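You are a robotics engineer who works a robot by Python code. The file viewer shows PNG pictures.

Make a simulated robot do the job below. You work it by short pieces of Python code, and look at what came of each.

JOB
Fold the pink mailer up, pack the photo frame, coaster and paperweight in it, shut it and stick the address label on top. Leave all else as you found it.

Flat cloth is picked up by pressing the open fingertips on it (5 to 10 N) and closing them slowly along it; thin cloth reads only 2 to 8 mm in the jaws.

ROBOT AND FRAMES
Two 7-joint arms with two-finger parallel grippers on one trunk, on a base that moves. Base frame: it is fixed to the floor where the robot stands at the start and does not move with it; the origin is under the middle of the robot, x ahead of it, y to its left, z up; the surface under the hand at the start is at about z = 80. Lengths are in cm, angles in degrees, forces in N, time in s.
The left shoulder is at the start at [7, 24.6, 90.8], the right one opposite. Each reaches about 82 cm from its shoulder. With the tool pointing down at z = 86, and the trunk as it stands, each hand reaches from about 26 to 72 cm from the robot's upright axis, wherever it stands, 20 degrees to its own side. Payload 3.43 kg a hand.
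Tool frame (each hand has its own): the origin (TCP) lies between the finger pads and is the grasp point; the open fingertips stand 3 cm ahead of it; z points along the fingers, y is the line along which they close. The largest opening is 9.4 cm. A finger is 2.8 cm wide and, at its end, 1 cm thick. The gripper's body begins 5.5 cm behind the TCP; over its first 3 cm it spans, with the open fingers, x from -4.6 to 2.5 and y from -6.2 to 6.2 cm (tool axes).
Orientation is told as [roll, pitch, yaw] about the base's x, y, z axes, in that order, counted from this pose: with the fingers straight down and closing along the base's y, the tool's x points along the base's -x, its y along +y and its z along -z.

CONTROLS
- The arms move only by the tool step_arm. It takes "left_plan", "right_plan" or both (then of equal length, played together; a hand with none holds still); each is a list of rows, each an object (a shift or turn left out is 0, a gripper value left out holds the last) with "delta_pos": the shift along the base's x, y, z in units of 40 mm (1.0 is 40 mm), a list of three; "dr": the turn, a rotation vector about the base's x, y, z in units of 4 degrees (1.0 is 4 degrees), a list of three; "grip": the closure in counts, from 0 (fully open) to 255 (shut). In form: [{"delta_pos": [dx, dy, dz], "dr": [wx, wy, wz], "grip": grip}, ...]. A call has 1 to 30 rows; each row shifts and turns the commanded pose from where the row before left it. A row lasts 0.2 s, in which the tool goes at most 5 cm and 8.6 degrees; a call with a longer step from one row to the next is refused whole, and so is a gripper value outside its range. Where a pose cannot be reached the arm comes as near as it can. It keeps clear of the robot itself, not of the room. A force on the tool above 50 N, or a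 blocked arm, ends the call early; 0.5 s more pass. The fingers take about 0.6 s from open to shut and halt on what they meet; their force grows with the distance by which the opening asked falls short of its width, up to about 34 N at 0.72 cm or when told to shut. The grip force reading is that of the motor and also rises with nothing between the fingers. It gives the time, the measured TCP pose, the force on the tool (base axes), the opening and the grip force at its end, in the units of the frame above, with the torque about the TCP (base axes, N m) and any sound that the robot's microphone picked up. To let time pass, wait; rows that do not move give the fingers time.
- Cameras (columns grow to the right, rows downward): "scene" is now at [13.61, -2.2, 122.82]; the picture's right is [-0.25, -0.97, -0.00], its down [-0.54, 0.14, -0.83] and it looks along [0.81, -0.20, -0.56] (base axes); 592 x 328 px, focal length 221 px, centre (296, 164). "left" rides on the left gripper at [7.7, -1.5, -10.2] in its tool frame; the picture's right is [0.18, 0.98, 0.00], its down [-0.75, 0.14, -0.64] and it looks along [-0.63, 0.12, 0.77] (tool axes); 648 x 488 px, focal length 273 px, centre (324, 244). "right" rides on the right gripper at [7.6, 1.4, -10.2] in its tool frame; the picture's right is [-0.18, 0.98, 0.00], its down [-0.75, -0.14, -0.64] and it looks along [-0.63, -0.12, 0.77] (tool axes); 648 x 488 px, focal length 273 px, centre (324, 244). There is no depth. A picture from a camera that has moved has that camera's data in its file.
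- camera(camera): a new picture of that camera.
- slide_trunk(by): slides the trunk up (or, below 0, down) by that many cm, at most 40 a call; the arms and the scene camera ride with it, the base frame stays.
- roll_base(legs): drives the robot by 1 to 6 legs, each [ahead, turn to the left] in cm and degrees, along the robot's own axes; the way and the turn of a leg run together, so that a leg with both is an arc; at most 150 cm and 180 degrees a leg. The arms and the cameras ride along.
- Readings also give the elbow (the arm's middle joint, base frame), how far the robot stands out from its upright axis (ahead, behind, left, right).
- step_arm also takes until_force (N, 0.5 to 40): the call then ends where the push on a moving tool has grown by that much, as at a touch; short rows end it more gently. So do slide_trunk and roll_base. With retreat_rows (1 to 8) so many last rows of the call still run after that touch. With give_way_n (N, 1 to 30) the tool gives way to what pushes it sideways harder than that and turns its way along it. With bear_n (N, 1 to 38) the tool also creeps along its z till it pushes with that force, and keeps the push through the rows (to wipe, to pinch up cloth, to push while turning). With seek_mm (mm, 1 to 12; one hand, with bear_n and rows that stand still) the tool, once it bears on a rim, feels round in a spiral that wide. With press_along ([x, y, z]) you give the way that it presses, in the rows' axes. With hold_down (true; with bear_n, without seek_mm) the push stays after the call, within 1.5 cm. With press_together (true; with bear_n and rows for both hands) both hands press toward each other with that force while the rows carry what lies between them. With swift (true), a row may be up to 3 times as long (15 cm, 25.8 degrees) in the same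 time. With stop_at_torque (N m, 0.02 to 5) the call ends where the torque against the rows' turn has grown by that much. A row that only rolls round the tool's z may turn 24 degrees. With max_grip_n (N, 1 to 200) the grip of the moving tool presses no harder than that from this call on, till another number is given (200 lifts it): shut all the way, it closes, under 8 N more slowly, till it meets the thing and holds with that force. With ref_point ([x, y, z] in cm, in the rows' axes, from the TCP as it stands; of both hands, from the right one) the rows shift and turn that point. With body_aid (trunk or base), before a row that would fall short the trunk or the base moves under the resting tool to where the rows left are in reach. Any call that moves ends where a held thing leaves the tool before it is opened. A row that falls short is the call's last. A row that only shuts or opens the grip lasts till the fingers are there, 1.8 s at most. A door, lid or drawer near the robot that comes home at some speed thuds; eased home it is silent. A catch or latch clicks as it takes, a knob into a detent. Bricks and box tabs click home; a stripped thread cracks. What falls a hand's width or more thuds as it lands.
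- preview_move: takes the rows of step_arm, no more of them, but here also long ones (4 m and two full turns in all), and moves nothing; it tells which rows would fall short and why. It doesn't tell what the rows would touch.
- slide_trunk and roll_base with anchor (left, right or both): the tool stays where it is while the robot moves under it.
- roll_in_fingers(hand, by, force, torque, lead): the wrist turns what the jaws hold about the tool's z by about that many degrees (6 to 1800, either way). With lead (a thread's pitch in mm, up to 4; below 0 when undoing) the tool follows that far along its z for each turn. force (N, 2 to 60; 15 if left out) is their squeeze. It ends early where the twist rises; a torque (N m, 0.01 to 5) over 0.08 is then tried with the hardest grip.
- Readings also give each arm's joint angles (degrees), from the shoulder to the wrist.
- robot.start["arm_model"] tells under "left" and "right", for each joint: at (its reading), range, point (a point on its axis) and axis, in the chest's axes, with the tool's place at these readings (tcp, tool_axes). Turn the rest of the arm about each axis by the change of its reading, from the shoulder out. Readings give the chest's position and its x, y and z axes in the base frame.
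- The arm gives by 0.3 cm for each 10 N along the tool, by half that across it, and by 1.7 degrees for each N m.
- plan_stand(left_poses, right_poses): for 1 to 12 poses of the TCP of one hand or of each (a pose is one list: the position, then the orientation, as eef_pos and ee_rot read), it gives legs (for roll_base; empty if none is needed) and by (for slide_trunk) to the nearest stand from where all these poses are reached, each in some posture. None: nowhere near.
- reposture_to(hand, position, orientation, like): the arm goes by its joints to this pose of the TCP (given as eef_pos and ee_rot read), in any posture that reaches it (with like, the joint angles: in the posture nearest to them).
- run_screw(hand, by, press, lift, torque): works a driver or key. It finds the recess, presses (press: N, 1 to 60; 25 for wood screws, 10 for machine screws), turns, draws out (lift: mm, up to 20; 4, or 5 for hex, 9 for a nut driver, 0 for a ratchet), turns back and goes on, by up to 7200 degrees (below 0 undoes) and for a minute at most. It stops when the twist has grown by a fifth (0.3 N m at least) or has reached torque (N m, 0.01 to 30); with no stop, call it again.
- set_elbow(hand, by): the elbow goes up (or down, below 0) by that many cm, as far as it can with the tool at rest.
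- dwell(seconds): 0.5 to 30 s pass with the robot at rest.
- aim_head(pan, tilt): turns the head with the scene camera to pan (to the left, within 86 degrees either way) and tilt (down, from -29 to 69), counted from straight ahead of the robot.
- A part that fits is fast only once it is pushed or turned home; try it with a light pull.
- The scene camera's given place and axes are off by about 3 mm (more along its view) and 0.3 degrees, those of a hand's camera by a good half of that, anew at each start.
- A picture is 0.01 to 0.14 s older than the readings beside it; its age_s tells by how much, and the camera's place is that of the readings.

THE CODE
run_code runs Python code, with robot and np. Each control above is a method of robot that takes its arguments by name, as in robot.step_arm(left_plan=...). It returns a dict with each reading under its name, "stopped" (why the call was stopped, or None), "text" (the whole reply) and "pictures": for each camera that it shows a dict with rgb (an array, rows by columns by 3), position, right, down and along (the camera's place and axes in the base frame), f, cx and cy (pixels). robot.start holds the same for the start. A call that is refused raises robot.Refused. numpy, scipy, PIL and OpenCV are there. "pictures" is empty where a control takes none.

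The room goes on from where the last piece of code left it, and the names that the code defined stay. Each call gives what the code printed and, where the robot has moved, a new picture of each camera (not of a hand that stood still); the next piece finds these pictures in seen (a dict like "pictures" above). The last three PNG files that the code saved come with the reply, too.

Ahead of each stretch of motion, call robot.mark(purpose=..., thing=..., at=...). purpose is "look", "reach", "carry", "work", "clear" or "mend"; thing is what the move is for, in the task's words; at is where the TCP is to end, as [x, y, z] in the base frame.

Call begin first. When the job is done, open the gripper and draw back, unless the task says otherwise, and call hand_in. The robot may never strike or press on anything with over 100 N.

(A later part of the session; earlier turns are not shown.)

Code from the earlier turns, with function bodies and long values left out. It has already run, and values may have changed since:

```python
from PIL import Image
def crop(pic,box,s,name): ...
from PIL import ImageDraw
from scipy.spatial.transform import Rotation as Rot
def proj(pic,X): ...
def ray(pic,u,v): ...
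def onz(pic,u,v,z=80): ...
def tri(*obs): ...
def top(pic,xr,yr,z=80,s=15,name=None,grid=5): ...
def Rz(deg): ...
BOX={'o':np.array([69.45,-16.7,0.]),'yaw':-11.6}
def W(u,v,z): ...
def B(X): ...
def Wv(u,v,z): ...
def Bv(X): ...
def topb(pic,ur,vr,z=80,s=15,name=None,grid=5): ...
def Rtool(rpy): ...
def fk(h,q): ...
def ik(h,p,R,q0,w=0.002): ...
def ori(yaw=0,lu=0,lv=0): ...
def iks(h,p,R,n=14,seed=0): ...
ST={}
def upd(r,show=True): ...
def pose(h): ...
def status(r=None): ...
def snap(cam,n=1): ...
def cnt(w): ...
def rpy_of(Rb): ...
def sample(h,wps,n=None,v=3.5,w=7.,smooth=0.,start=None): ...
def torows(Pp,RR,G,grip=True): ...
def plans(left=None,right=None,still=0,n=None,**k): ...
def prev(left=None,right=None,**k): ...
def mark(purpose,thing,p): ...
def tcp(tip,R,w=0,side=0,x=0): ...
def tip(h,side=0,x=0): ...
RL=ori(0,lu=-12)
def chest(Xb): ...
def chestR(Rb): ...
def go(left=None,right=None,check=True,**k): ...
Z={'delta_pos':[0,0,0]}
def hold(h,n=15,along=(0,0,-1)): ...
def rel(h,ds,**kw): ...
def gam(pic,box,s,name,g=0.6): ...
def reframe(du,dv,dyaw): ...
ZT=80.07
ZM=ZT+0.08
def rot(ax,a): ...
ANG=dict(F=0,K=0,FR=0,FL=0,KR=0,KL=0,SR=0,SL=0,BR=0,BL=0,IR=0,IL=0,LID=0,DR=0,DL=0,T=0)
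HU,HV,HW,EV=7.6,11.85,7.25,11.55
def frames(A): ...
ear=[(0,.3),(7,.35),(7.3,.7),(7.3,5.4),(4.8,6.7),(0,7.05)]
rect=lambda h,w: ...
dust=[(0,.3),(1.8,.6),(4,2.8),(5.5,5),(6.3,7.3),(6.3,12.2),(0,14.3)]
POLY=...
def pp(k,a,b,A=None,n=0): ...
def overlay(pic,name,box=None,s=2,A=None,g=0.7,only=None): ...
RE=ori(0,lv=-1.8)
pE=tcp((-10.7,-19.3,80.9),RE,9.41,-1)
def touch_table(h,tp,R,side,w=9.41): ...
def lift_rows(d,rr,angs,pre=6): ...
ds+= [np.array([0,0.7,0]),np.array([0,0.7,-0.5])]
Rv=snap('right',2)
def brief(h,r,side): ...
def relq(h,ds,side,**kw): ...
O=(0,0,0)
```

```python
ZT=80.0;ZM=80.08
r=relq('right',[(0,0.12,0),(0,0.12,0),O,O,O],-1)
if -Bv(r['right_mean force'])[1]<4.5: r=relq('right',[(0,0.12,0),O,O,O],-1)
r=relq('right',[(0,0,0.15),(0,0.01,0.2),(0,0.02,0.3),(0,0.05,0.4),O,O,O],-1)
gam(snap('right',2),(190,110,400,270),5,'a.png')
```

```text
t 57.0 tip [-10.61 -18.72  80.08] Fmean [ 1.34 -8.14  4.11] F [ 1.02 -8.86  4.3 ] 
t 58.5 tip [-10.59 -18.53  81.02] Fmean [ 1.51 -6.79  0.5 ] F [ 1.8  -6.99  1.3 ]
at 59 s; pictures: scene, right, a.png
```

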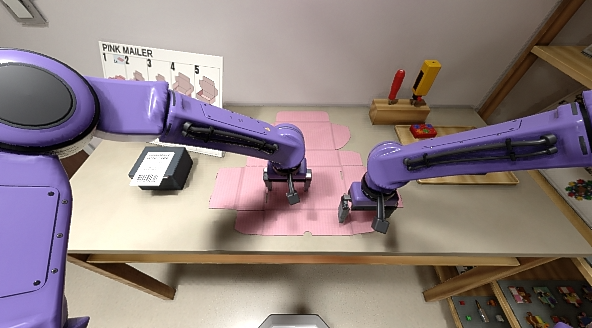

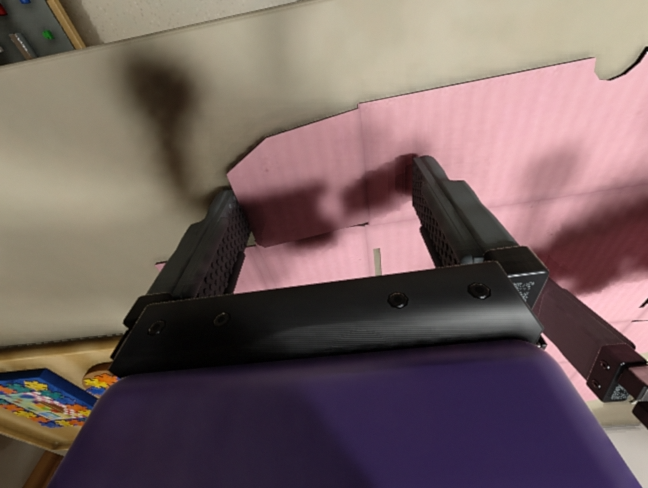

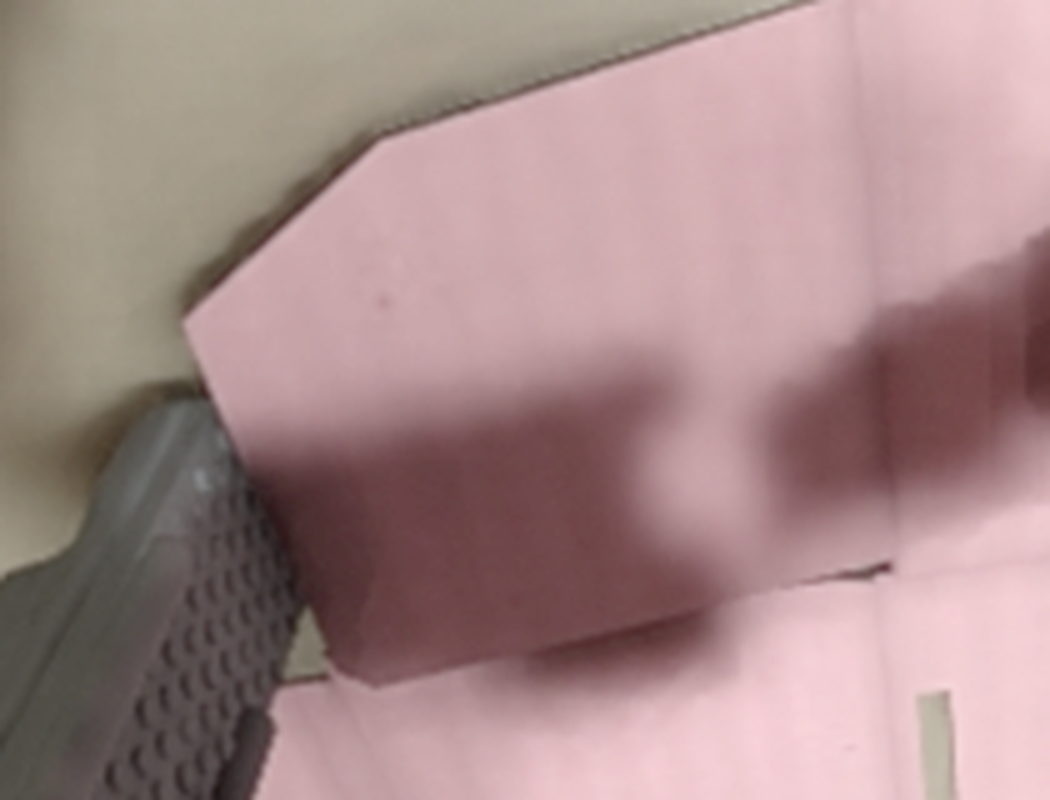

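```python
def arc_rows(d,rr,angs):
    d=np.array(d,float);A=np.radians(angs)
    return [d*rr*(np.cos(a)-np.cos(b))+np.array([0,0,rr*(np.sin(b)-np.sin(a))]) for a,b in zip(A,A[1:])]
ds=arc_rows((0,1,0),7.2,[7.8,13,20,28,36,44,52,59])+[np.array([0,0.8,0.1]),np.array([0,0.9,-0.5]),np.array([0,0.9,-0.8])]
mark('work','pink mailer ear',tcp((-10.6,-12.5,85),RE,9.41,-1))
r=relq('right',ds+[O,O,O,O],-1)
Rv=snap('right',2);overlay(Rv,'a.png',(100,0,648,320),2.5,A=dict(FR=83))
```

```text
t 61.4 tip [-10.55 -12.37  85.06] Fmean [-0.08 -0.33  0.07] F [-0.04  0.2   0.6 ]
at 61 s; pictures: scene, right, a.png
```

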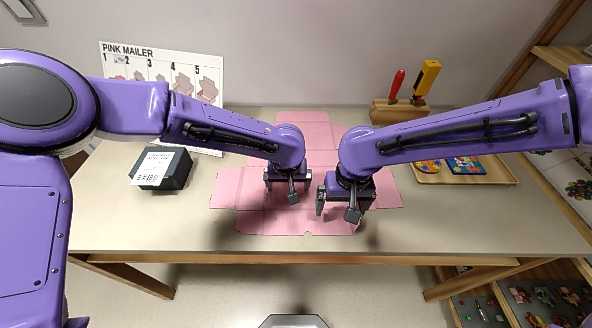

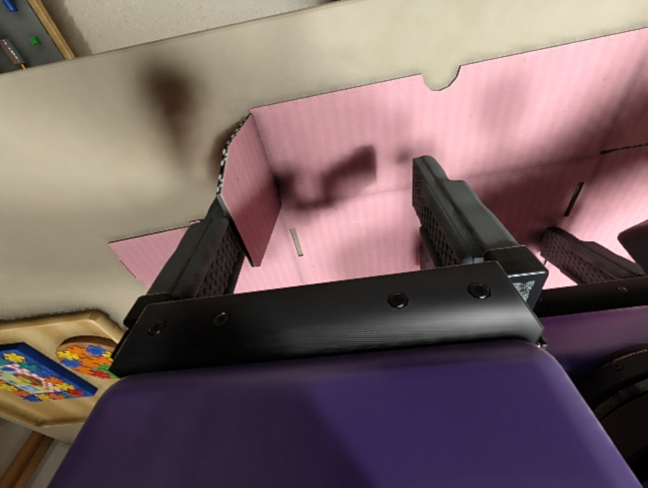

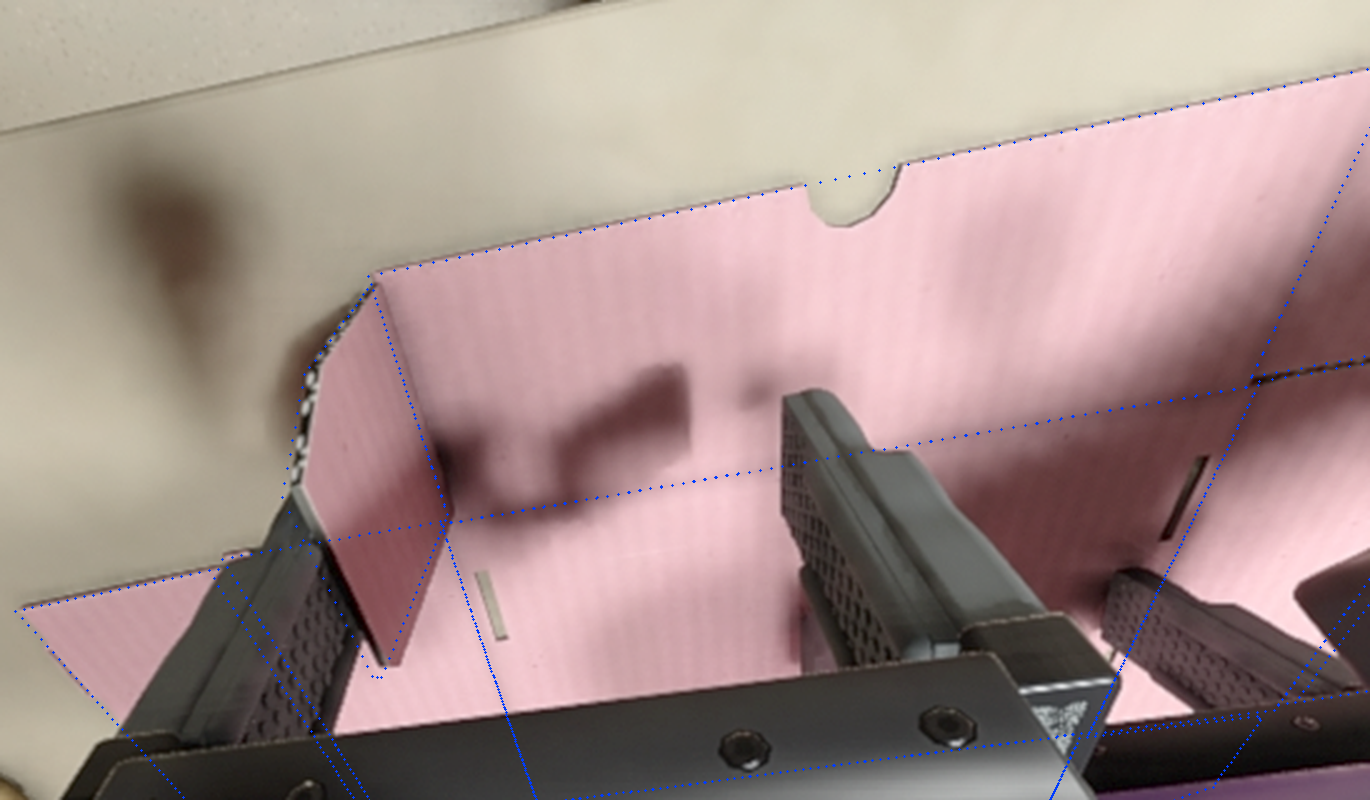

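```python
RG=ori(0,lu=-8)
mark('reach','pink mailer ear',(-11.9,-12.6,87))
r=go(right=[(tcp((-11.4,-12.6,84),RG),RG,7.5)],v=1.5,w=4,still=2)
Rv=snap('right',2)
def fit(pic,k,pts,key,rng,A=None):
    """pts: list of ((a,b),(col,row)) on panel k"""
    best=[]
    for x in np.arange(*rng):
        e=[np.linalg.norm(proj(pic,W(*pp(k,a,b,{**(A or {}),key:x})))-uv) for (a,b),uv in pts];best.append((np.mean(e),x))
    return min(best)
overlay(Rv,'a.png',(100,0,648,320),2.5,A=dict(FR=65))
```

```text
t 62.7 stopped: None
  left p [-0.72  5.18 83.56] z [ 0.21 -0.   -0.98] x [-0.98  0.01 -0.21] F [ 1.3  0.  28.7] w 9.4 g 0.0 q [128, 6, 45, 100, -50, -56, 89]
  right p [-11.9  -12.57  86.99] z [ 0.14  0.   -0.99] x [-0.99  0.   -0.14] F [ 0.2 -0.4  0. ] w 7.53 g 0.1 q [156, 24, 26, 134, -45, -46, 74]
  > left_mean force: [2.71, 0.28, 27.89]
  > right_mean force: [0.12, -0.31, -0.13]
  > right joints allow a turn about the tool's z of: [160.0, -280.0]
at 63 s; pictures: scene, right, a.png
```

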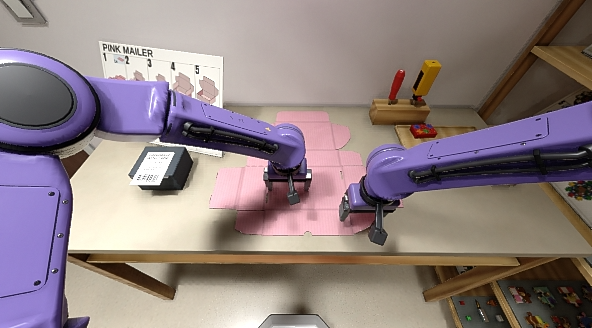

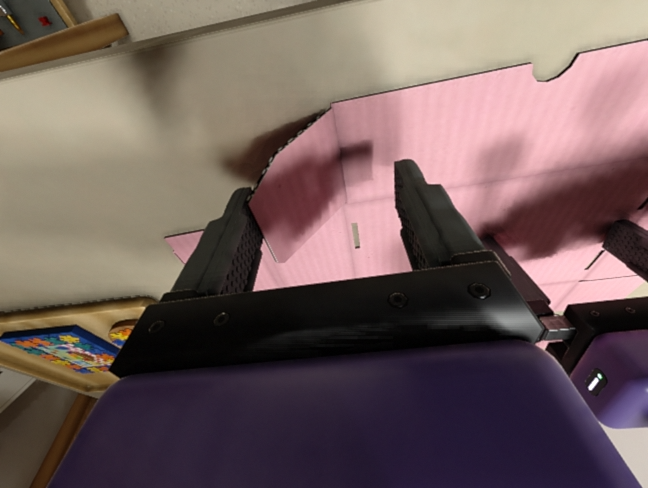

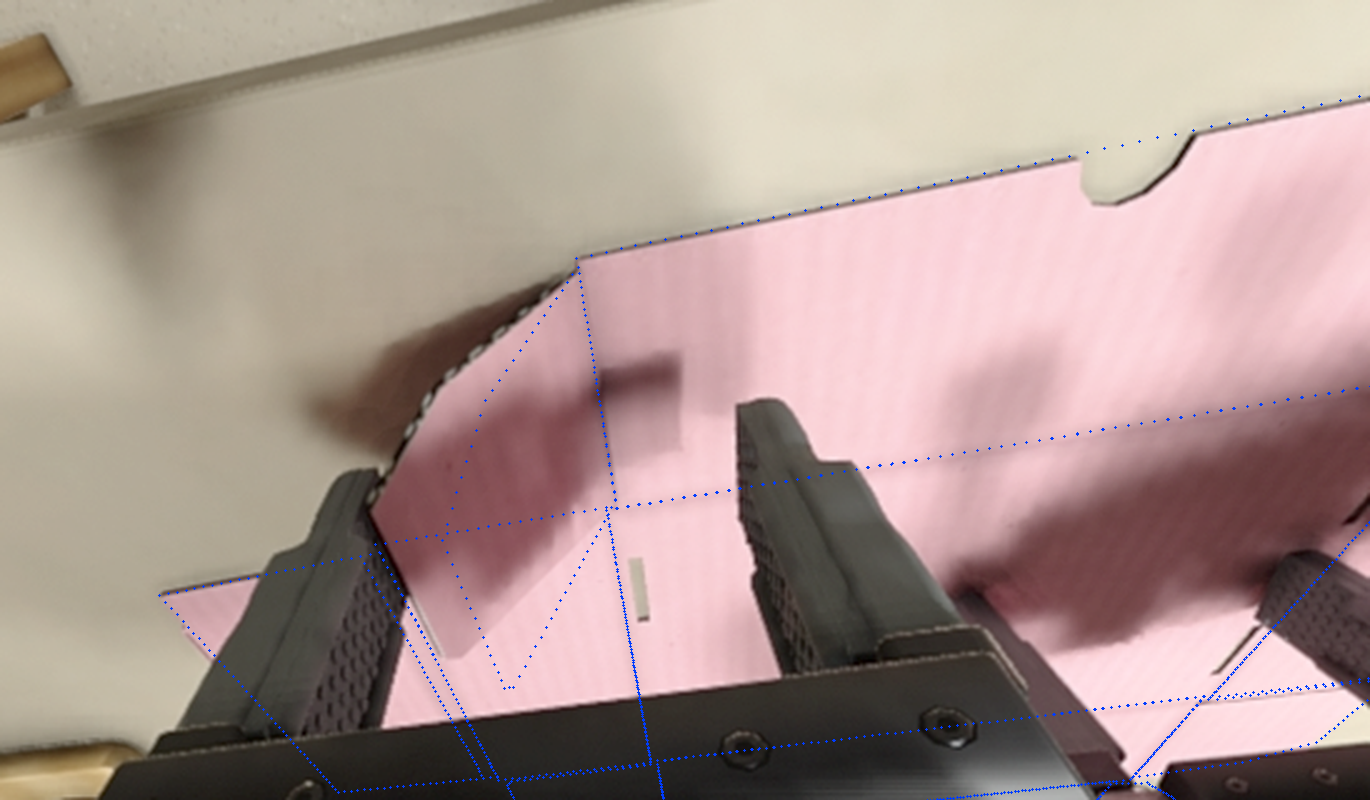

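```python
print(fit(Rv,'FR',[((7.3,5.4),(100+372/2.5,510/2.5))],'FR',(20,90,.5)))
mark('look','pink mailer ear',(-11.9,-13.6,86))
r=go(right=[(tcp((-11.4,-13.6,82.6),RG),RG,9.41)],v=1.2,w=4,still=3)
Rv=snap('right',2)
overlay(Rv,'a.png',(100,0,648,320),2.5,A=dict(FR=40))
```

```text
(np.float64(3.662642308578883), np.float64(50.0))
t 63.9 stopped: None
  left p [-0.71  5.18 83.56] z [ 0.21 -0.   -0.98] x [-0.98  0.01 -0.21] F [ 3.4  1.8 27.9] w 9.4 g 0.1 q [128, 6, 45, 100, -50, -56, 89]
  right p [-11.77 -13.58  85.46] z [ 0.14  0.   -0.99] x [-0.99  0.   -0.14] F [ 0.6 -0.1 -0.6] w 9.39 g 0.1 q [155, 23, 23, 134, -49, -42, 74]
  > left_mean force: [2.89, 0.92, 27.48]
  > right_mean force: [0.16, -0.18, -0.29]
  > right joints allow a turn about the tool's z of: [170.0, -270.0]
at 64 s; pictures: scene, right, a.png
```

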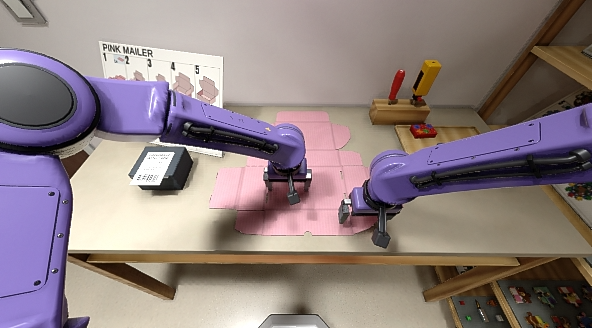

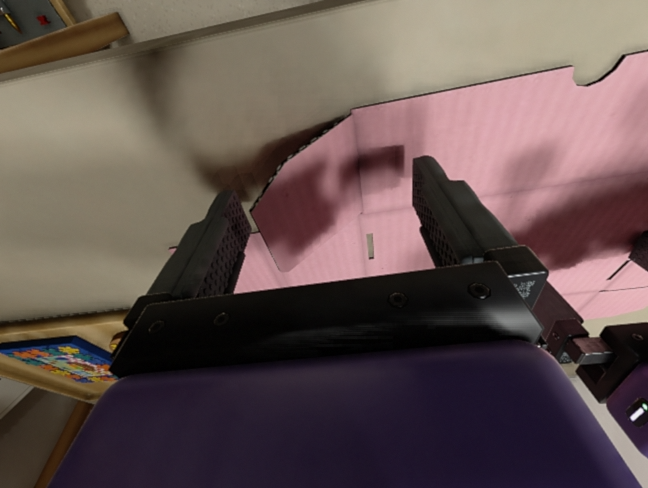

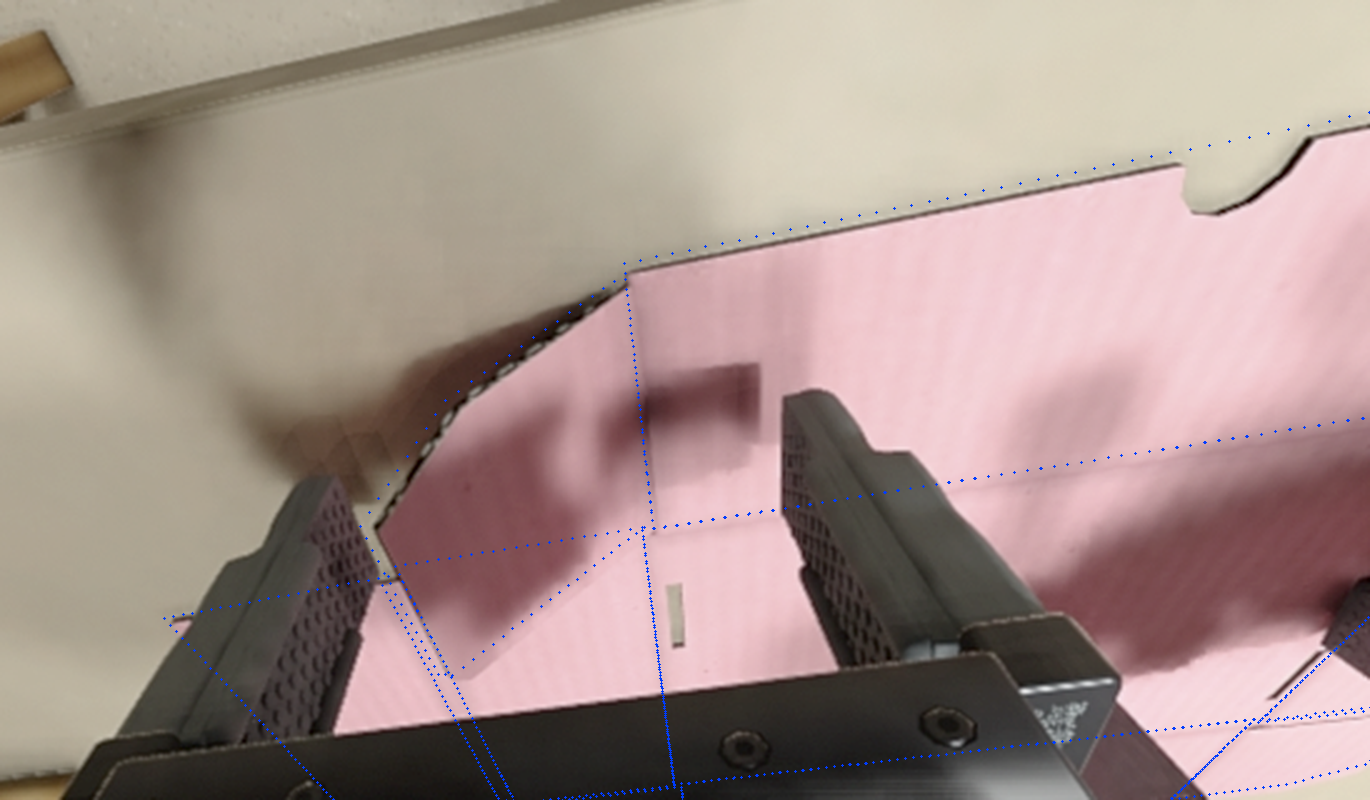

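```python
def earpose(k,phi,eps,psi,G=(5.0,4.2),cam=1,back=1.4):
    """TCP pose gripping ear k; the hand's top lies psi degrees from the ear's tip toward the wall's top"""
    o,e,w,n=frames({**ANG,k[0]:phi,k:eps})[k]
    c,s=np.cos(np.radians(psi)),np.sin(np.radians(psi))
    top=c*e+s*w;x=cam*(c*w-s*e);z=-top;y=np.cross(z,x)
    return o+G[0]*e+G[1]*w+back*top,np.stack([x,y,z],1)
def epath(k,keys,n=4,**kw):
    out=[]
    for a,b in zip(keys,keys[1:]):
        m=max(2,int(np.abs(np.array(b)-a).max()/4))
        for t in np.linspace(0,1,m+1)[1:]: out.append(earpose(k,*(np.array(a)*(1-t)+np.array(b)*t),**kw))
    return out
def chain(h,poses,q=None):
    q=np.array(ST[h+'_joint angles'] if q is None else q)
    for p,R in poses:
        q,e1,e2=ik(h,chest(p),chestR(R),q);print(p.round(1),R[:,2].round(2),q.round(0),round(e1,2),round(e2,1))
def longprev(h,poses,start=None):
    p0,R0=pose(h);Pp=np.array([p0]+[x[0] for x in poses]);RR=Rot.from_matrix(np.array([R0]+[x[1] for x in poses]))
    print(robot.preview_move(**{h+'_plan':torows(Pp,RR,None,grip=False)})['text'])
keys=[(0,84,8),(25,84,25),(50,75,42),(70,50,55),(82,20,60),(90,-6,62),(115,-8,62),(140,-8,62),(110,-8,65),(86,0,75),(86,45,90),(86,90,95),(86,138,100)]
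ps=[earpose('FR',*k) for k in keys]
chain('right',ps);longprev('right',ps)
```

```text
[-12.  -12.2  86.4] [ 0.14  0.1  -0.98] [156.  28.  24. 135. -48. -41.  71.] 0.0 0.0
[ -9.3 -12.2  87.8] [ 0.    0.09 -1.  ] [150.  30.  29. 124. -33. -56.  66.] 0.0 0.0
[ -6.4 -13.1  87.8] [-0.12  0.19 -0.97] [143.  33.  30. 113. -21. -64.  64.] 0.0 0.0
[ -5.3 -15.3  86.6] [-0.13  0.37 -0.92] [141.  38.  24. 110. -13. -61.  74.] 0.0 0.0
[ -6.4 -16.9  85.7] [-0.05  0.47 -0.88] [148.  40.  14. 116.  -7. -50.  89.] 0.0 0.0
[ -8.2 -17.2  85.5] [ 0.05  0.47 -0.88] [155.  35.   5. 124.  -1. -38. 104.] 0.0 0.0
[ -6.  -17.2  85.3] [-0.31  0.46 -0.83] [139.  28.  12. 103.  17. -71. 122.] 0.0 0.0
[ -3.9 -17.2  84.2] [-0.63  0.46 -0.62] [ 120.   21.   18.   77.   37. -108.  145.] 0.0 0.0
[ -6.5 -17.1  85.5] [-0.25  0.42 -0.87] [143.  28.  12. 107.  11. -65. 121.] 0.0 0.0
[ -8.  -16.9  85.6] [ 0.07  0.26 -0.96] [156.  23.   8. 125.  -8. -35. 110.] 0.0 0.0
[ -4.5 -15.1  85.9] [ 0.07  0.   -1.  ] [150.  13.  17. 117. -23. -45.  92.] 0.0 0.0
[ -3.1 -11.6  86. ] [ 0.16 -0.   -0.99] [146.  17.  26. 116. -39. -46.  64.] 0.0 0.0
[-4.8 -8.  85.9] [ 0.18  0.13 -0.97] [140.  27.  36. 120. -52. -47.  28.] 0.0 0.0
every row is in reach
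at 64 s; pictures: scene
```

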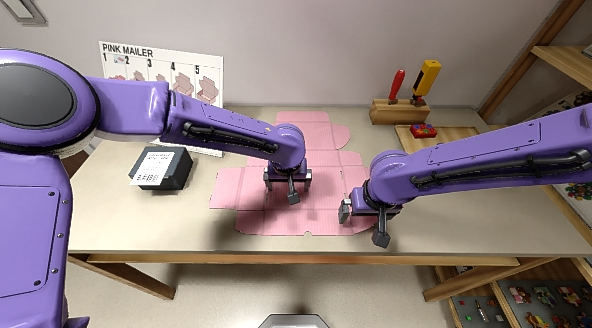

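```python
p,R=earpose('FR',0,78,8)
mark('reach','pink mailer ear',p)
r=go(right=[(p+[0,-0.3,0],R,5.5),(p,R,0)],v=1.0,w=5,max_grip_n=7,still=4)
pl=pose('left')[0]
mark('work','pink mailer',pl+[2.3,0,0])
r=go(left=[(pl+[0,0,1.3],RL),(pl+[2.3,0,1.3],RL),(pl+[2.3,0,0.7],RL)],v=1.3,show=False)
print(pose('left')[0],ST['left_contact_force'])
r=upd(robot.step_arm(left_plan=[Z]*8,bear_n=25,hold_down=True,press_along=[0,0,-1]))
Rv=snap('right',2);overlay(Rv,'a.png',(100,0,648,320),2.5,A=dict(FR=78))
```

```text
t 67.1 stopped: None
  left p [-0.73  5.18 83.56] z [ 0.21 -0.   -0.98] x [-0.98  0.01 -0.21] F [ 4.6  4.  26.2] w 9.4 g 0.1 q [127, 6, 45, 100, -50, -56, 89]
  right p [-12.02 -13.28  86.92] z [ 0.14  0.19 -0.97] x [-0.99  0.02 -0.13] F [ -0.8 -12.   13.8] w 5.81 g 4.4 q [157, 35, 22, 136, -47, -41, 67]
  > left_mean force: [4.3, 2.1, 27.22]
  > right_mean force: [-2.24, -7.73, 8.91]
  > right joints allow a turn about the tool's z of: [200.0, -260.0]
[ 1.33  5.12 83.5 ] [-4.8, 2.0, 12.7]
t 70.7 stopped: None
  left p [ 1.34  5.12 83.49] z [ 0.2  -0.   -0.98] x [-0.98  0.01 -0.2 ] F [-4.9  4.2 25.6] w 9.4 g 0.0 q [125, 6, 45, 95, -47, -58, 85]
  right p [-12.12 -12.98  86.67] z [ 0.14  0.2  -0.97] x [-0.99  0.04 -0.14] F [ 1.4 -5.1  8.8] w 1.35 g 3.8 q [157, 35, 21, 136, -48, -40, 67]
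  > left_mean force: [-4.15, 4.77, 23.08]
  > right_mean force: [0.11, -3.16, 4.66]
  > left joints allow a turn about the tool's z of: [280.0, -110.0]
at 71 s; pictures: scene, right, left, a.png
```

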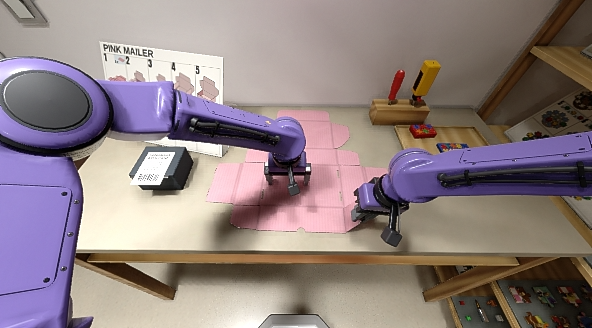

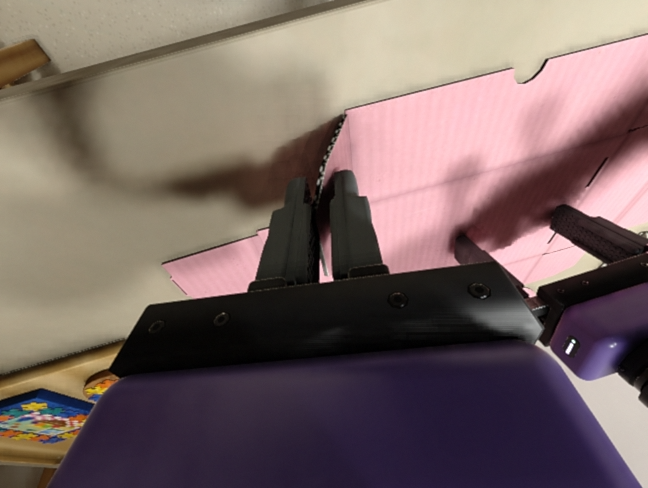

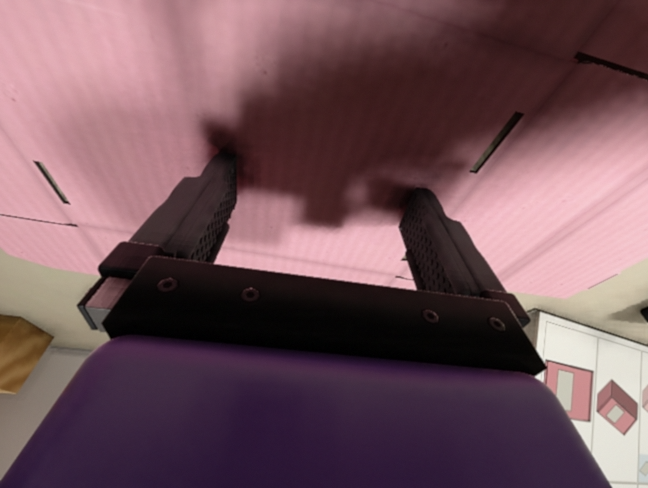

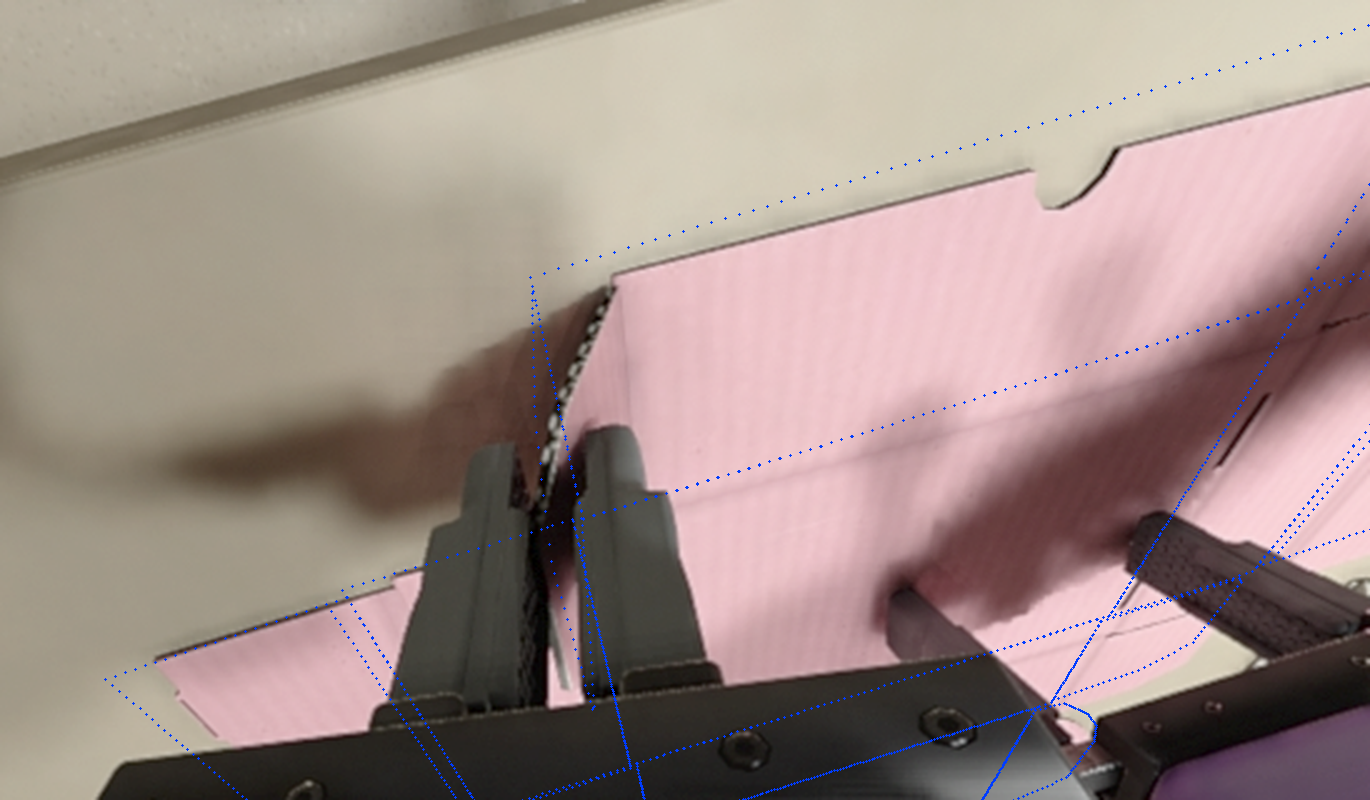

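```python
Lv=snap('left',2);Sv=snap('scene',3)
topb(Rv,(-20,5),(-30,18),z=80.15,s=28,name='a.png',grid=2)
topb(Lv,(-12,14),(-22,26),z=80.15,s=28,name='b.png',grid=2)
topb(Sv,(-22,45),(-32,32),z=80.15,s=18,name='c.png')
```

```text
at 71 s; pictures: a.png, b.png, c.png
```

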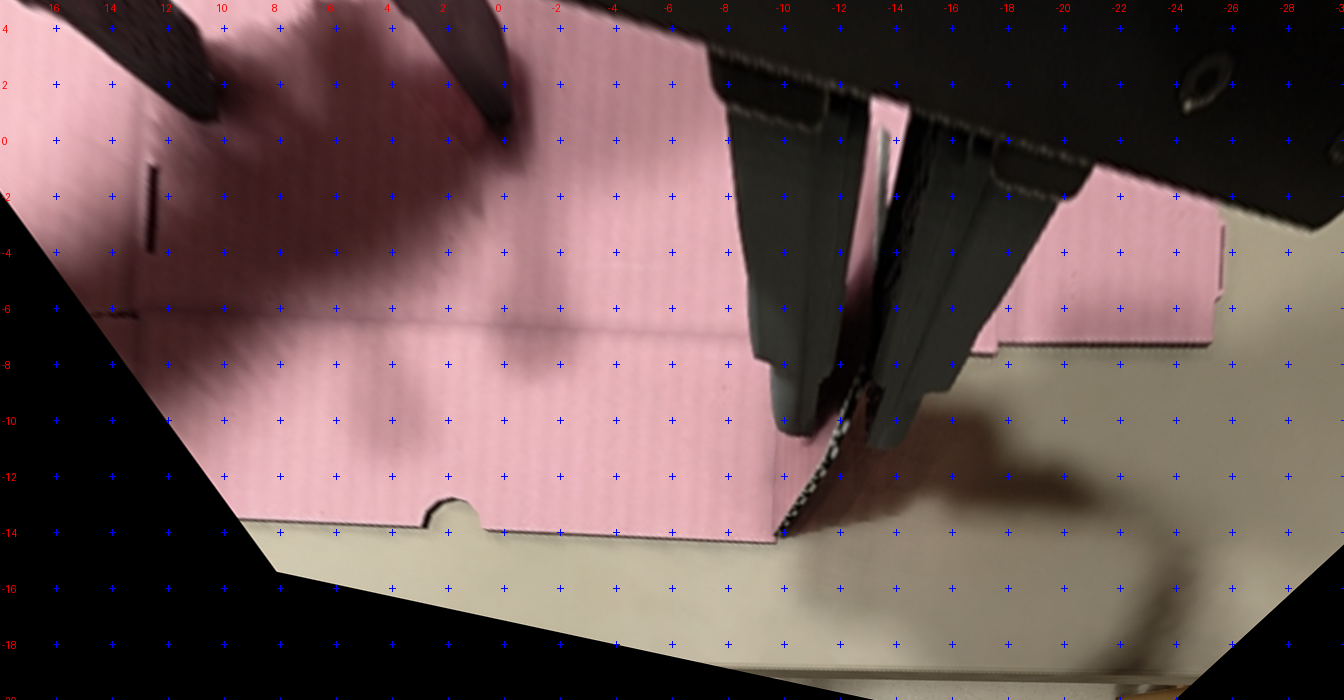

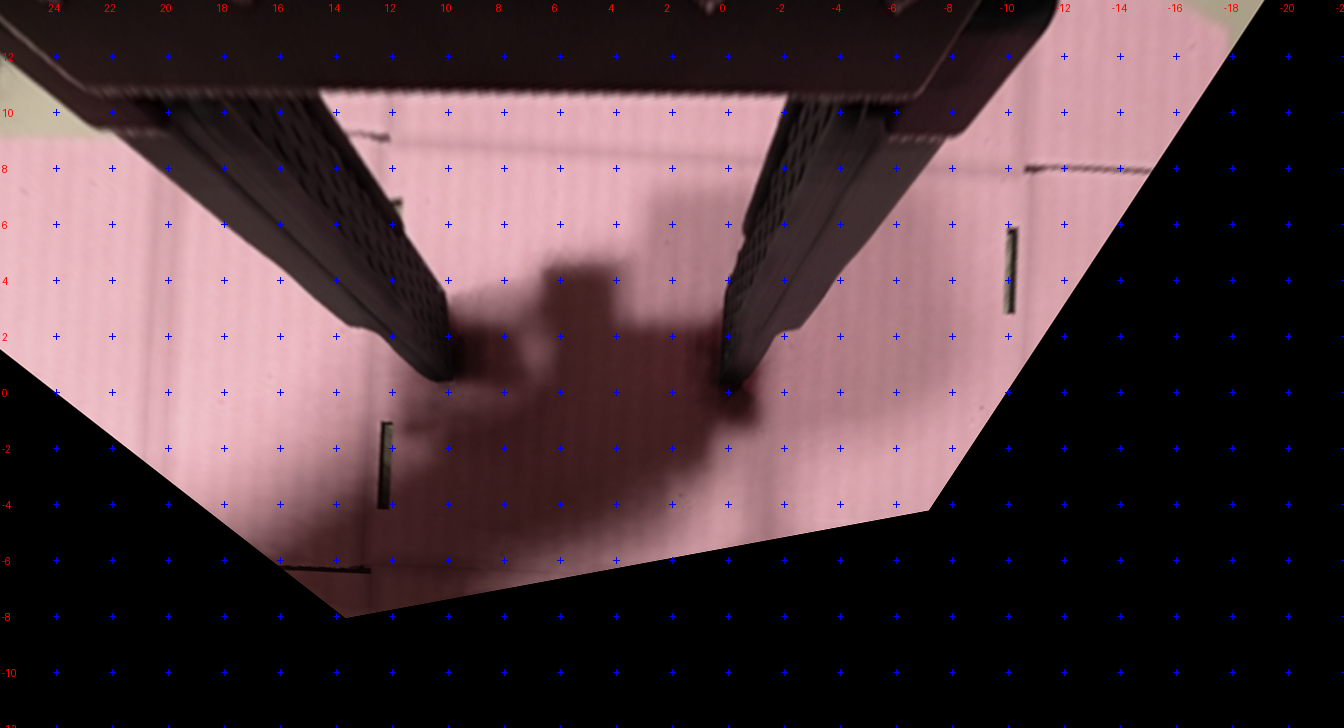

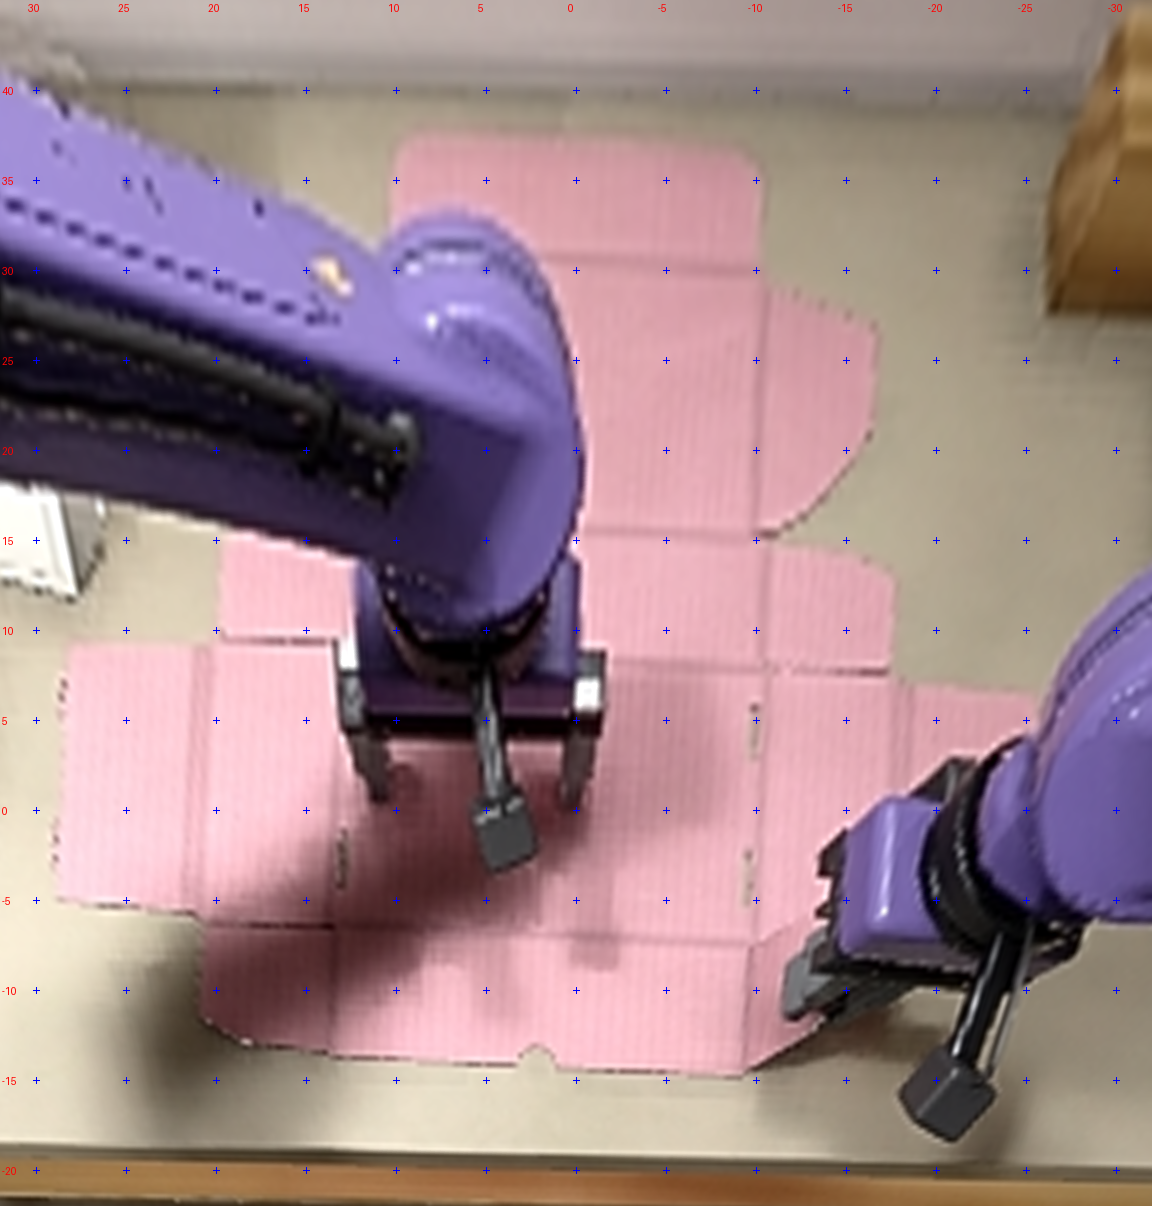

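```python
reframe(0.92,1.1,-2.6)
print(fit(Rv,'FR',[((7.3,0.7),(100+566/2.5,688/2.5)),((7.3,5.4),(100+541/2.5,522/2.5)),((4.8,6.7),(100+553/2.5,418/2.5))],'FR',(20,90,.5)))
p,R=pose('right');print(p,R)
for e in (52,56,60): print(e,R.T@(pp('FR',7.3,4.2,dict(FR=e))-p),R.T@(pp('FR',4,4.2,dict(FR=e))-p))
print(earpose('FR',0,62,8))
overlay(Rv,'a.png',(100,0,648,320),2.5,A=dict(FR=58))
```

```text
(np.float64(6.058642986935882), np.float64(61.0))
[-12.38 -14.65  86.67] [[-0.99 -0.04  0.13]
 [-0.01  0.98  0.21]
 [-0.14  0.2  -0.97]]
52 [-0.45 -1.55  0.6 ] [-0.1  -0.1   3.54]
56 [-0.49 -1.09  0.4 ] [-0.13  0.16  3.43]
60 [-0.53 -0.61  0.22] [-0.15  0.42  3.34]
(array([-11.99, -14.55,  85.72]), array([[-0.99, -0.  ,  0.14],
       [ 0.07,  0.88,  0.46],
       [-0.12,  0.47, -0.87]]))
at 71 s; pictures: a.png
```

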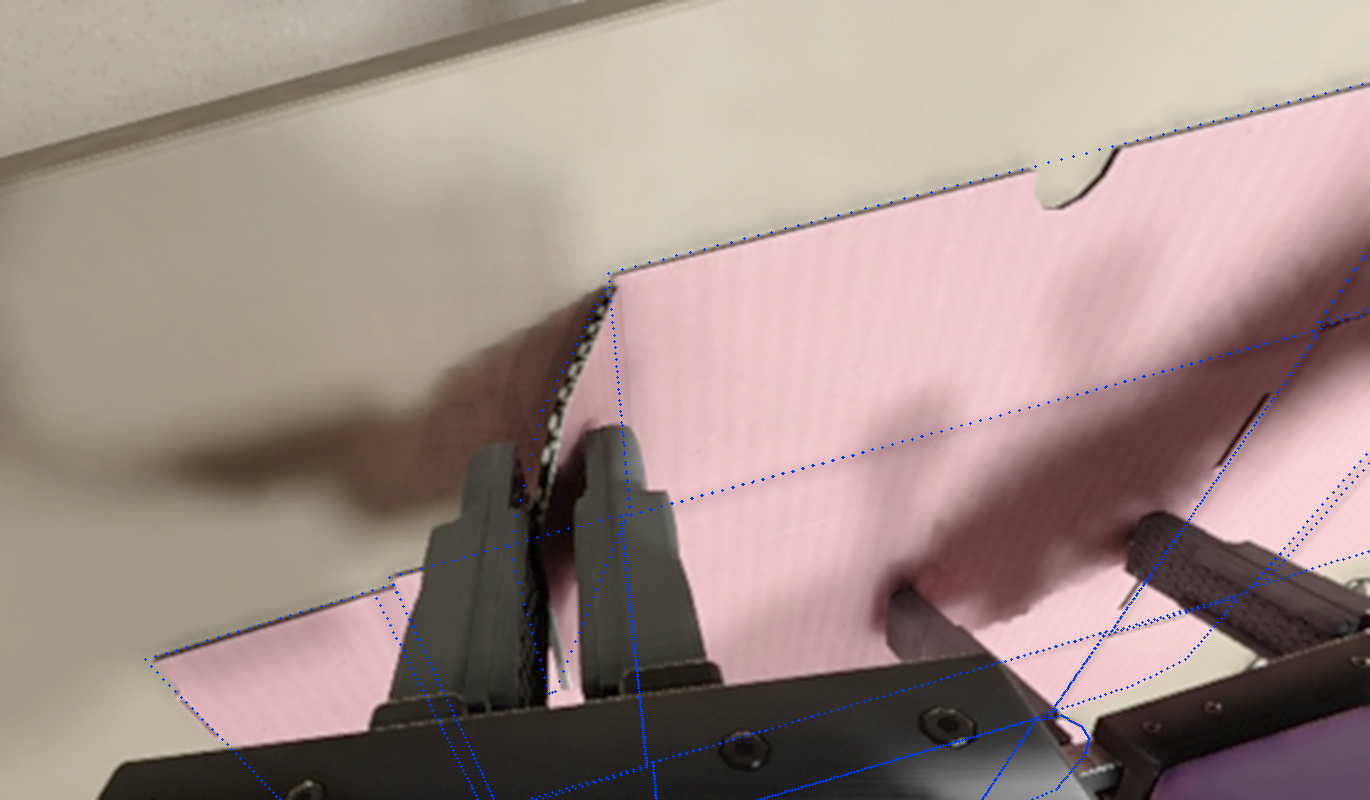

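```python
def cmdpose(h):
    p,R=pose(h);F=Bv(ST[h+'_contact_force'])
    if np.linalg.norm(F)<2: return p,R
    Ft=R.T@F;return p-R@(Ft*[0.015,0.015,0.03]),R
_sample=sample
def sample(h,wps,start=None,**k): return _sample(h,wps,start=start or cmdpose(h),**k)
p,R=earpose('FR',0,60,8)
p0,R0=pose('right')
mark('mend','pink mailer ear',p)
r=go(right=[(p0+[0,-0.15,0.1],R0,2.3),(p+[0,-0.05,0.05],R,2.0)],v=0.5,w=5,still=2)
r=go(right=[(p,R,0)],n=1,max_grip_n=8,still=6)
Rv=snap('right',2);overlay(Rv,'a.png',(100,0,648,320),2.5,A=dict(FR=60))
```

```text
t 72.4 stopped: None
  left p [ 0.22  4.04 83.5 ] z [ 0.21  0.01 -0.98] x [-0.98 -0.04 -0.21] F [ 0.2  5.3 24.8] w 9.4 g 0.0 q [125, 6, 45, 95, -48, -58, 85]
  right p [-12.19 -15.3   86.37] z [ 0.15  0.49 -0.86] x [-0.99  0.07 -0.13] F [ -8.5 -17.6  20.4] w 2.14 g 2.8 q [157, 55, 14, 137, -49, -36, 54]
  > left_mean force: [1.18, 6.73, 23.51]
  > right_mean force: [-12.55, -15.55, 20.1]
  > right joints allow a turn about the tool's z of: [220.0, -240.0]
t 74.0 stopped: None
  left p [ 0.21  4.04 83.5 ] z [ 0.21  0.01 -0.98] x [-0.98 -0.04 -0.21] F [ 2.2  4.2 24.7] w 9.4 g 0.1 q [125, 6, 45, 95, -48, -58, 85]
  right p [-12.19 -15.22  86.72] z [ 0.14  0.5  -0.85] x [-0.99  0.07 -0.12] F [ -9.4 -17.9  29.2] w 0.28 g 31.9 q [157, 56, 14, 137, -48, -36, 54]
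  > left_mean force: [2.33, 5.41, 24.27]
  > right_mean force: [-12.58, -17.42, 27.14]
  > right joints allow a turn about the tool's z of: [220.0, -240.0]
at 74 s; pictures: scene, right, a.png
```

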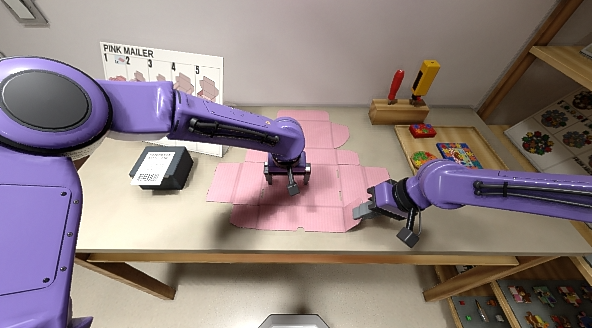

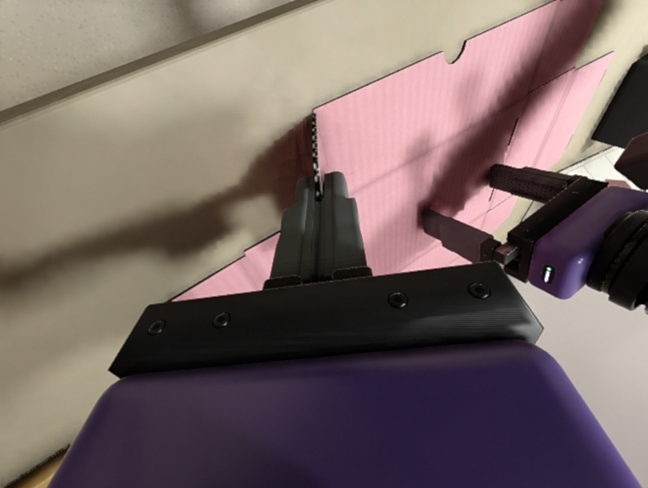

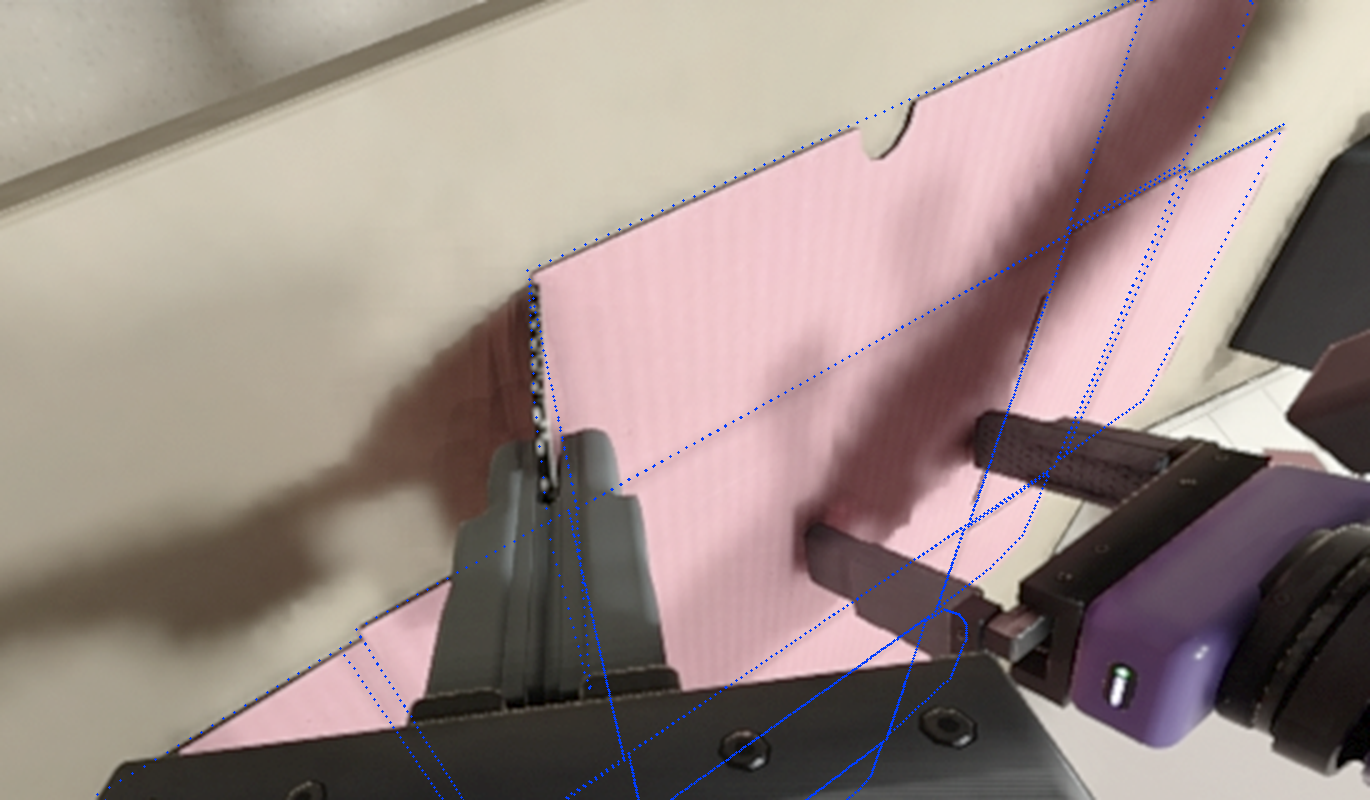

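```python
p,R=pose('right')
mark('mend','pink mailer ear',p)
r=go(right=[(p-R[:,2]*0.0,R)],v=0.4,still=4)
p,R=pose('right');print(R.T@(pp('FR',7.3,4.2,dict(FR=59))-p), r['right_torque'])
```

```text
t 75.5 stopped: None
  left p [ 0.24  4.05 83.49] z [ 0.2   0.01 -0.98] x [-0.98 -0.04 -0.2 ] F [-3.2  2.1 25.5] w 9.4 g 0.0 q [125, 6, 45, 95, -47, -58, 85]
  right p [-12.25 -15.38  86.68] z [ 0.13  0.51 -0.85] x [-0.99  0.07 -0.11] F [-1.2 -2.2  3.5] w 0.27 g 7.2 q [157, 58, 14, 137, -47, -37, 53]
  > left_mean force: [-2.15, 2.59, 25.16]
  > right_mean force: [-2.1, -1.51, 4.45]
  > right joints allow a turn about the tool's z of: [210.0, -240.0]
[-0.41 -0.11  0.39] [0.05, -0.11, -0.1]
at 76 s; pictures: scene
```

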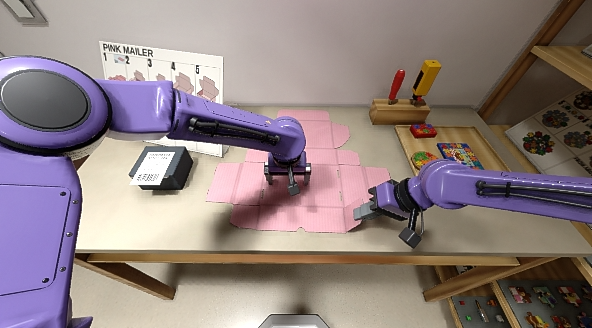

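```python
def earcoords(h,k,phi,eps,back,cam=1):
    p,R=pose(h);o,e,w,n=frames({**ANG,k[0]:phi,k:eps})[k]
    g=p+R[:,2]*back-o;top=-R[:,2]
    return np.array([g@e,g@w,g@n]),np.degrees(np.arctan2(top@w,top@e)),np.degrees(np.arcsin(top@n)),np.degrees(np.arcsin(R[:,0]@n))
print(earcoords('right','FR',0,59,1.65))
G=tuple(earcoords('right','FR',0,59,1.65)[0][:2])
def epath(k,keys,G,cam=1,step=4):
    out=[]
    for a,b in zip(keys,keys[1:]):
        m=max(2,int(np.abs(np.array(b)-a).max()/step))
        for t in np.linspace(0,1,m+1)[1:]:
            x=np.array(a)*(1-t)+np.array(b)*t;out.append(earpose(k,x[0],x[1],x[2],G=G,cam=cam,back=x[3]))
    return out
ps=epath('FR',[(0,59,8,1.7),(20,62,22,2.05),(45,60,38,2.1)],G)
mark('work','pink mailer front wall',ps[-1][0])
r=go(right=ps,v=0.9,w=5,until_force=14,still=3)
print(r['right_torque'])
Rv=snap('right',2);overlay(Rv,'a.png',(100,0,648,320),2.5,A=dict(FR=60,F=45))
```

```text
(array([6.  , 4.44, 0.11]), np.float64(7.601602534339497), np.float64(0.12576840960193858), np.float64(0.020811081057506273))
t 78.7 stopped: None
  left p [ 0.35  3.95 83.46] z [ 0.2   0.01 -0.98] x [-0.98 -0.05 -0.2 ] F [ 0.1 -1.3 24.5] w 9.4 g 0.0 q [125, 6, 45, 95, -47, -58, 86]
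  right p [ -7.09 -15.38  88.73] z [-0.06  0.39 -0.92] x [-0.94  0.29  0.19] F [-4.5  0.4  0.5] w 0.43 g 8.8 q [146, 43, 26, 118, -21, -56, 65]
  > left_mean force: [-0.84, -0.4, 25.09]
  > right_mean force: [-4.02, 1.58, 0.42]
  > right joints allow a turn about the tool's z of: [170.0, -270.0]
[0.16, 0.0, 0.27]
at 79 s; pictures: scene, right, a.png
```

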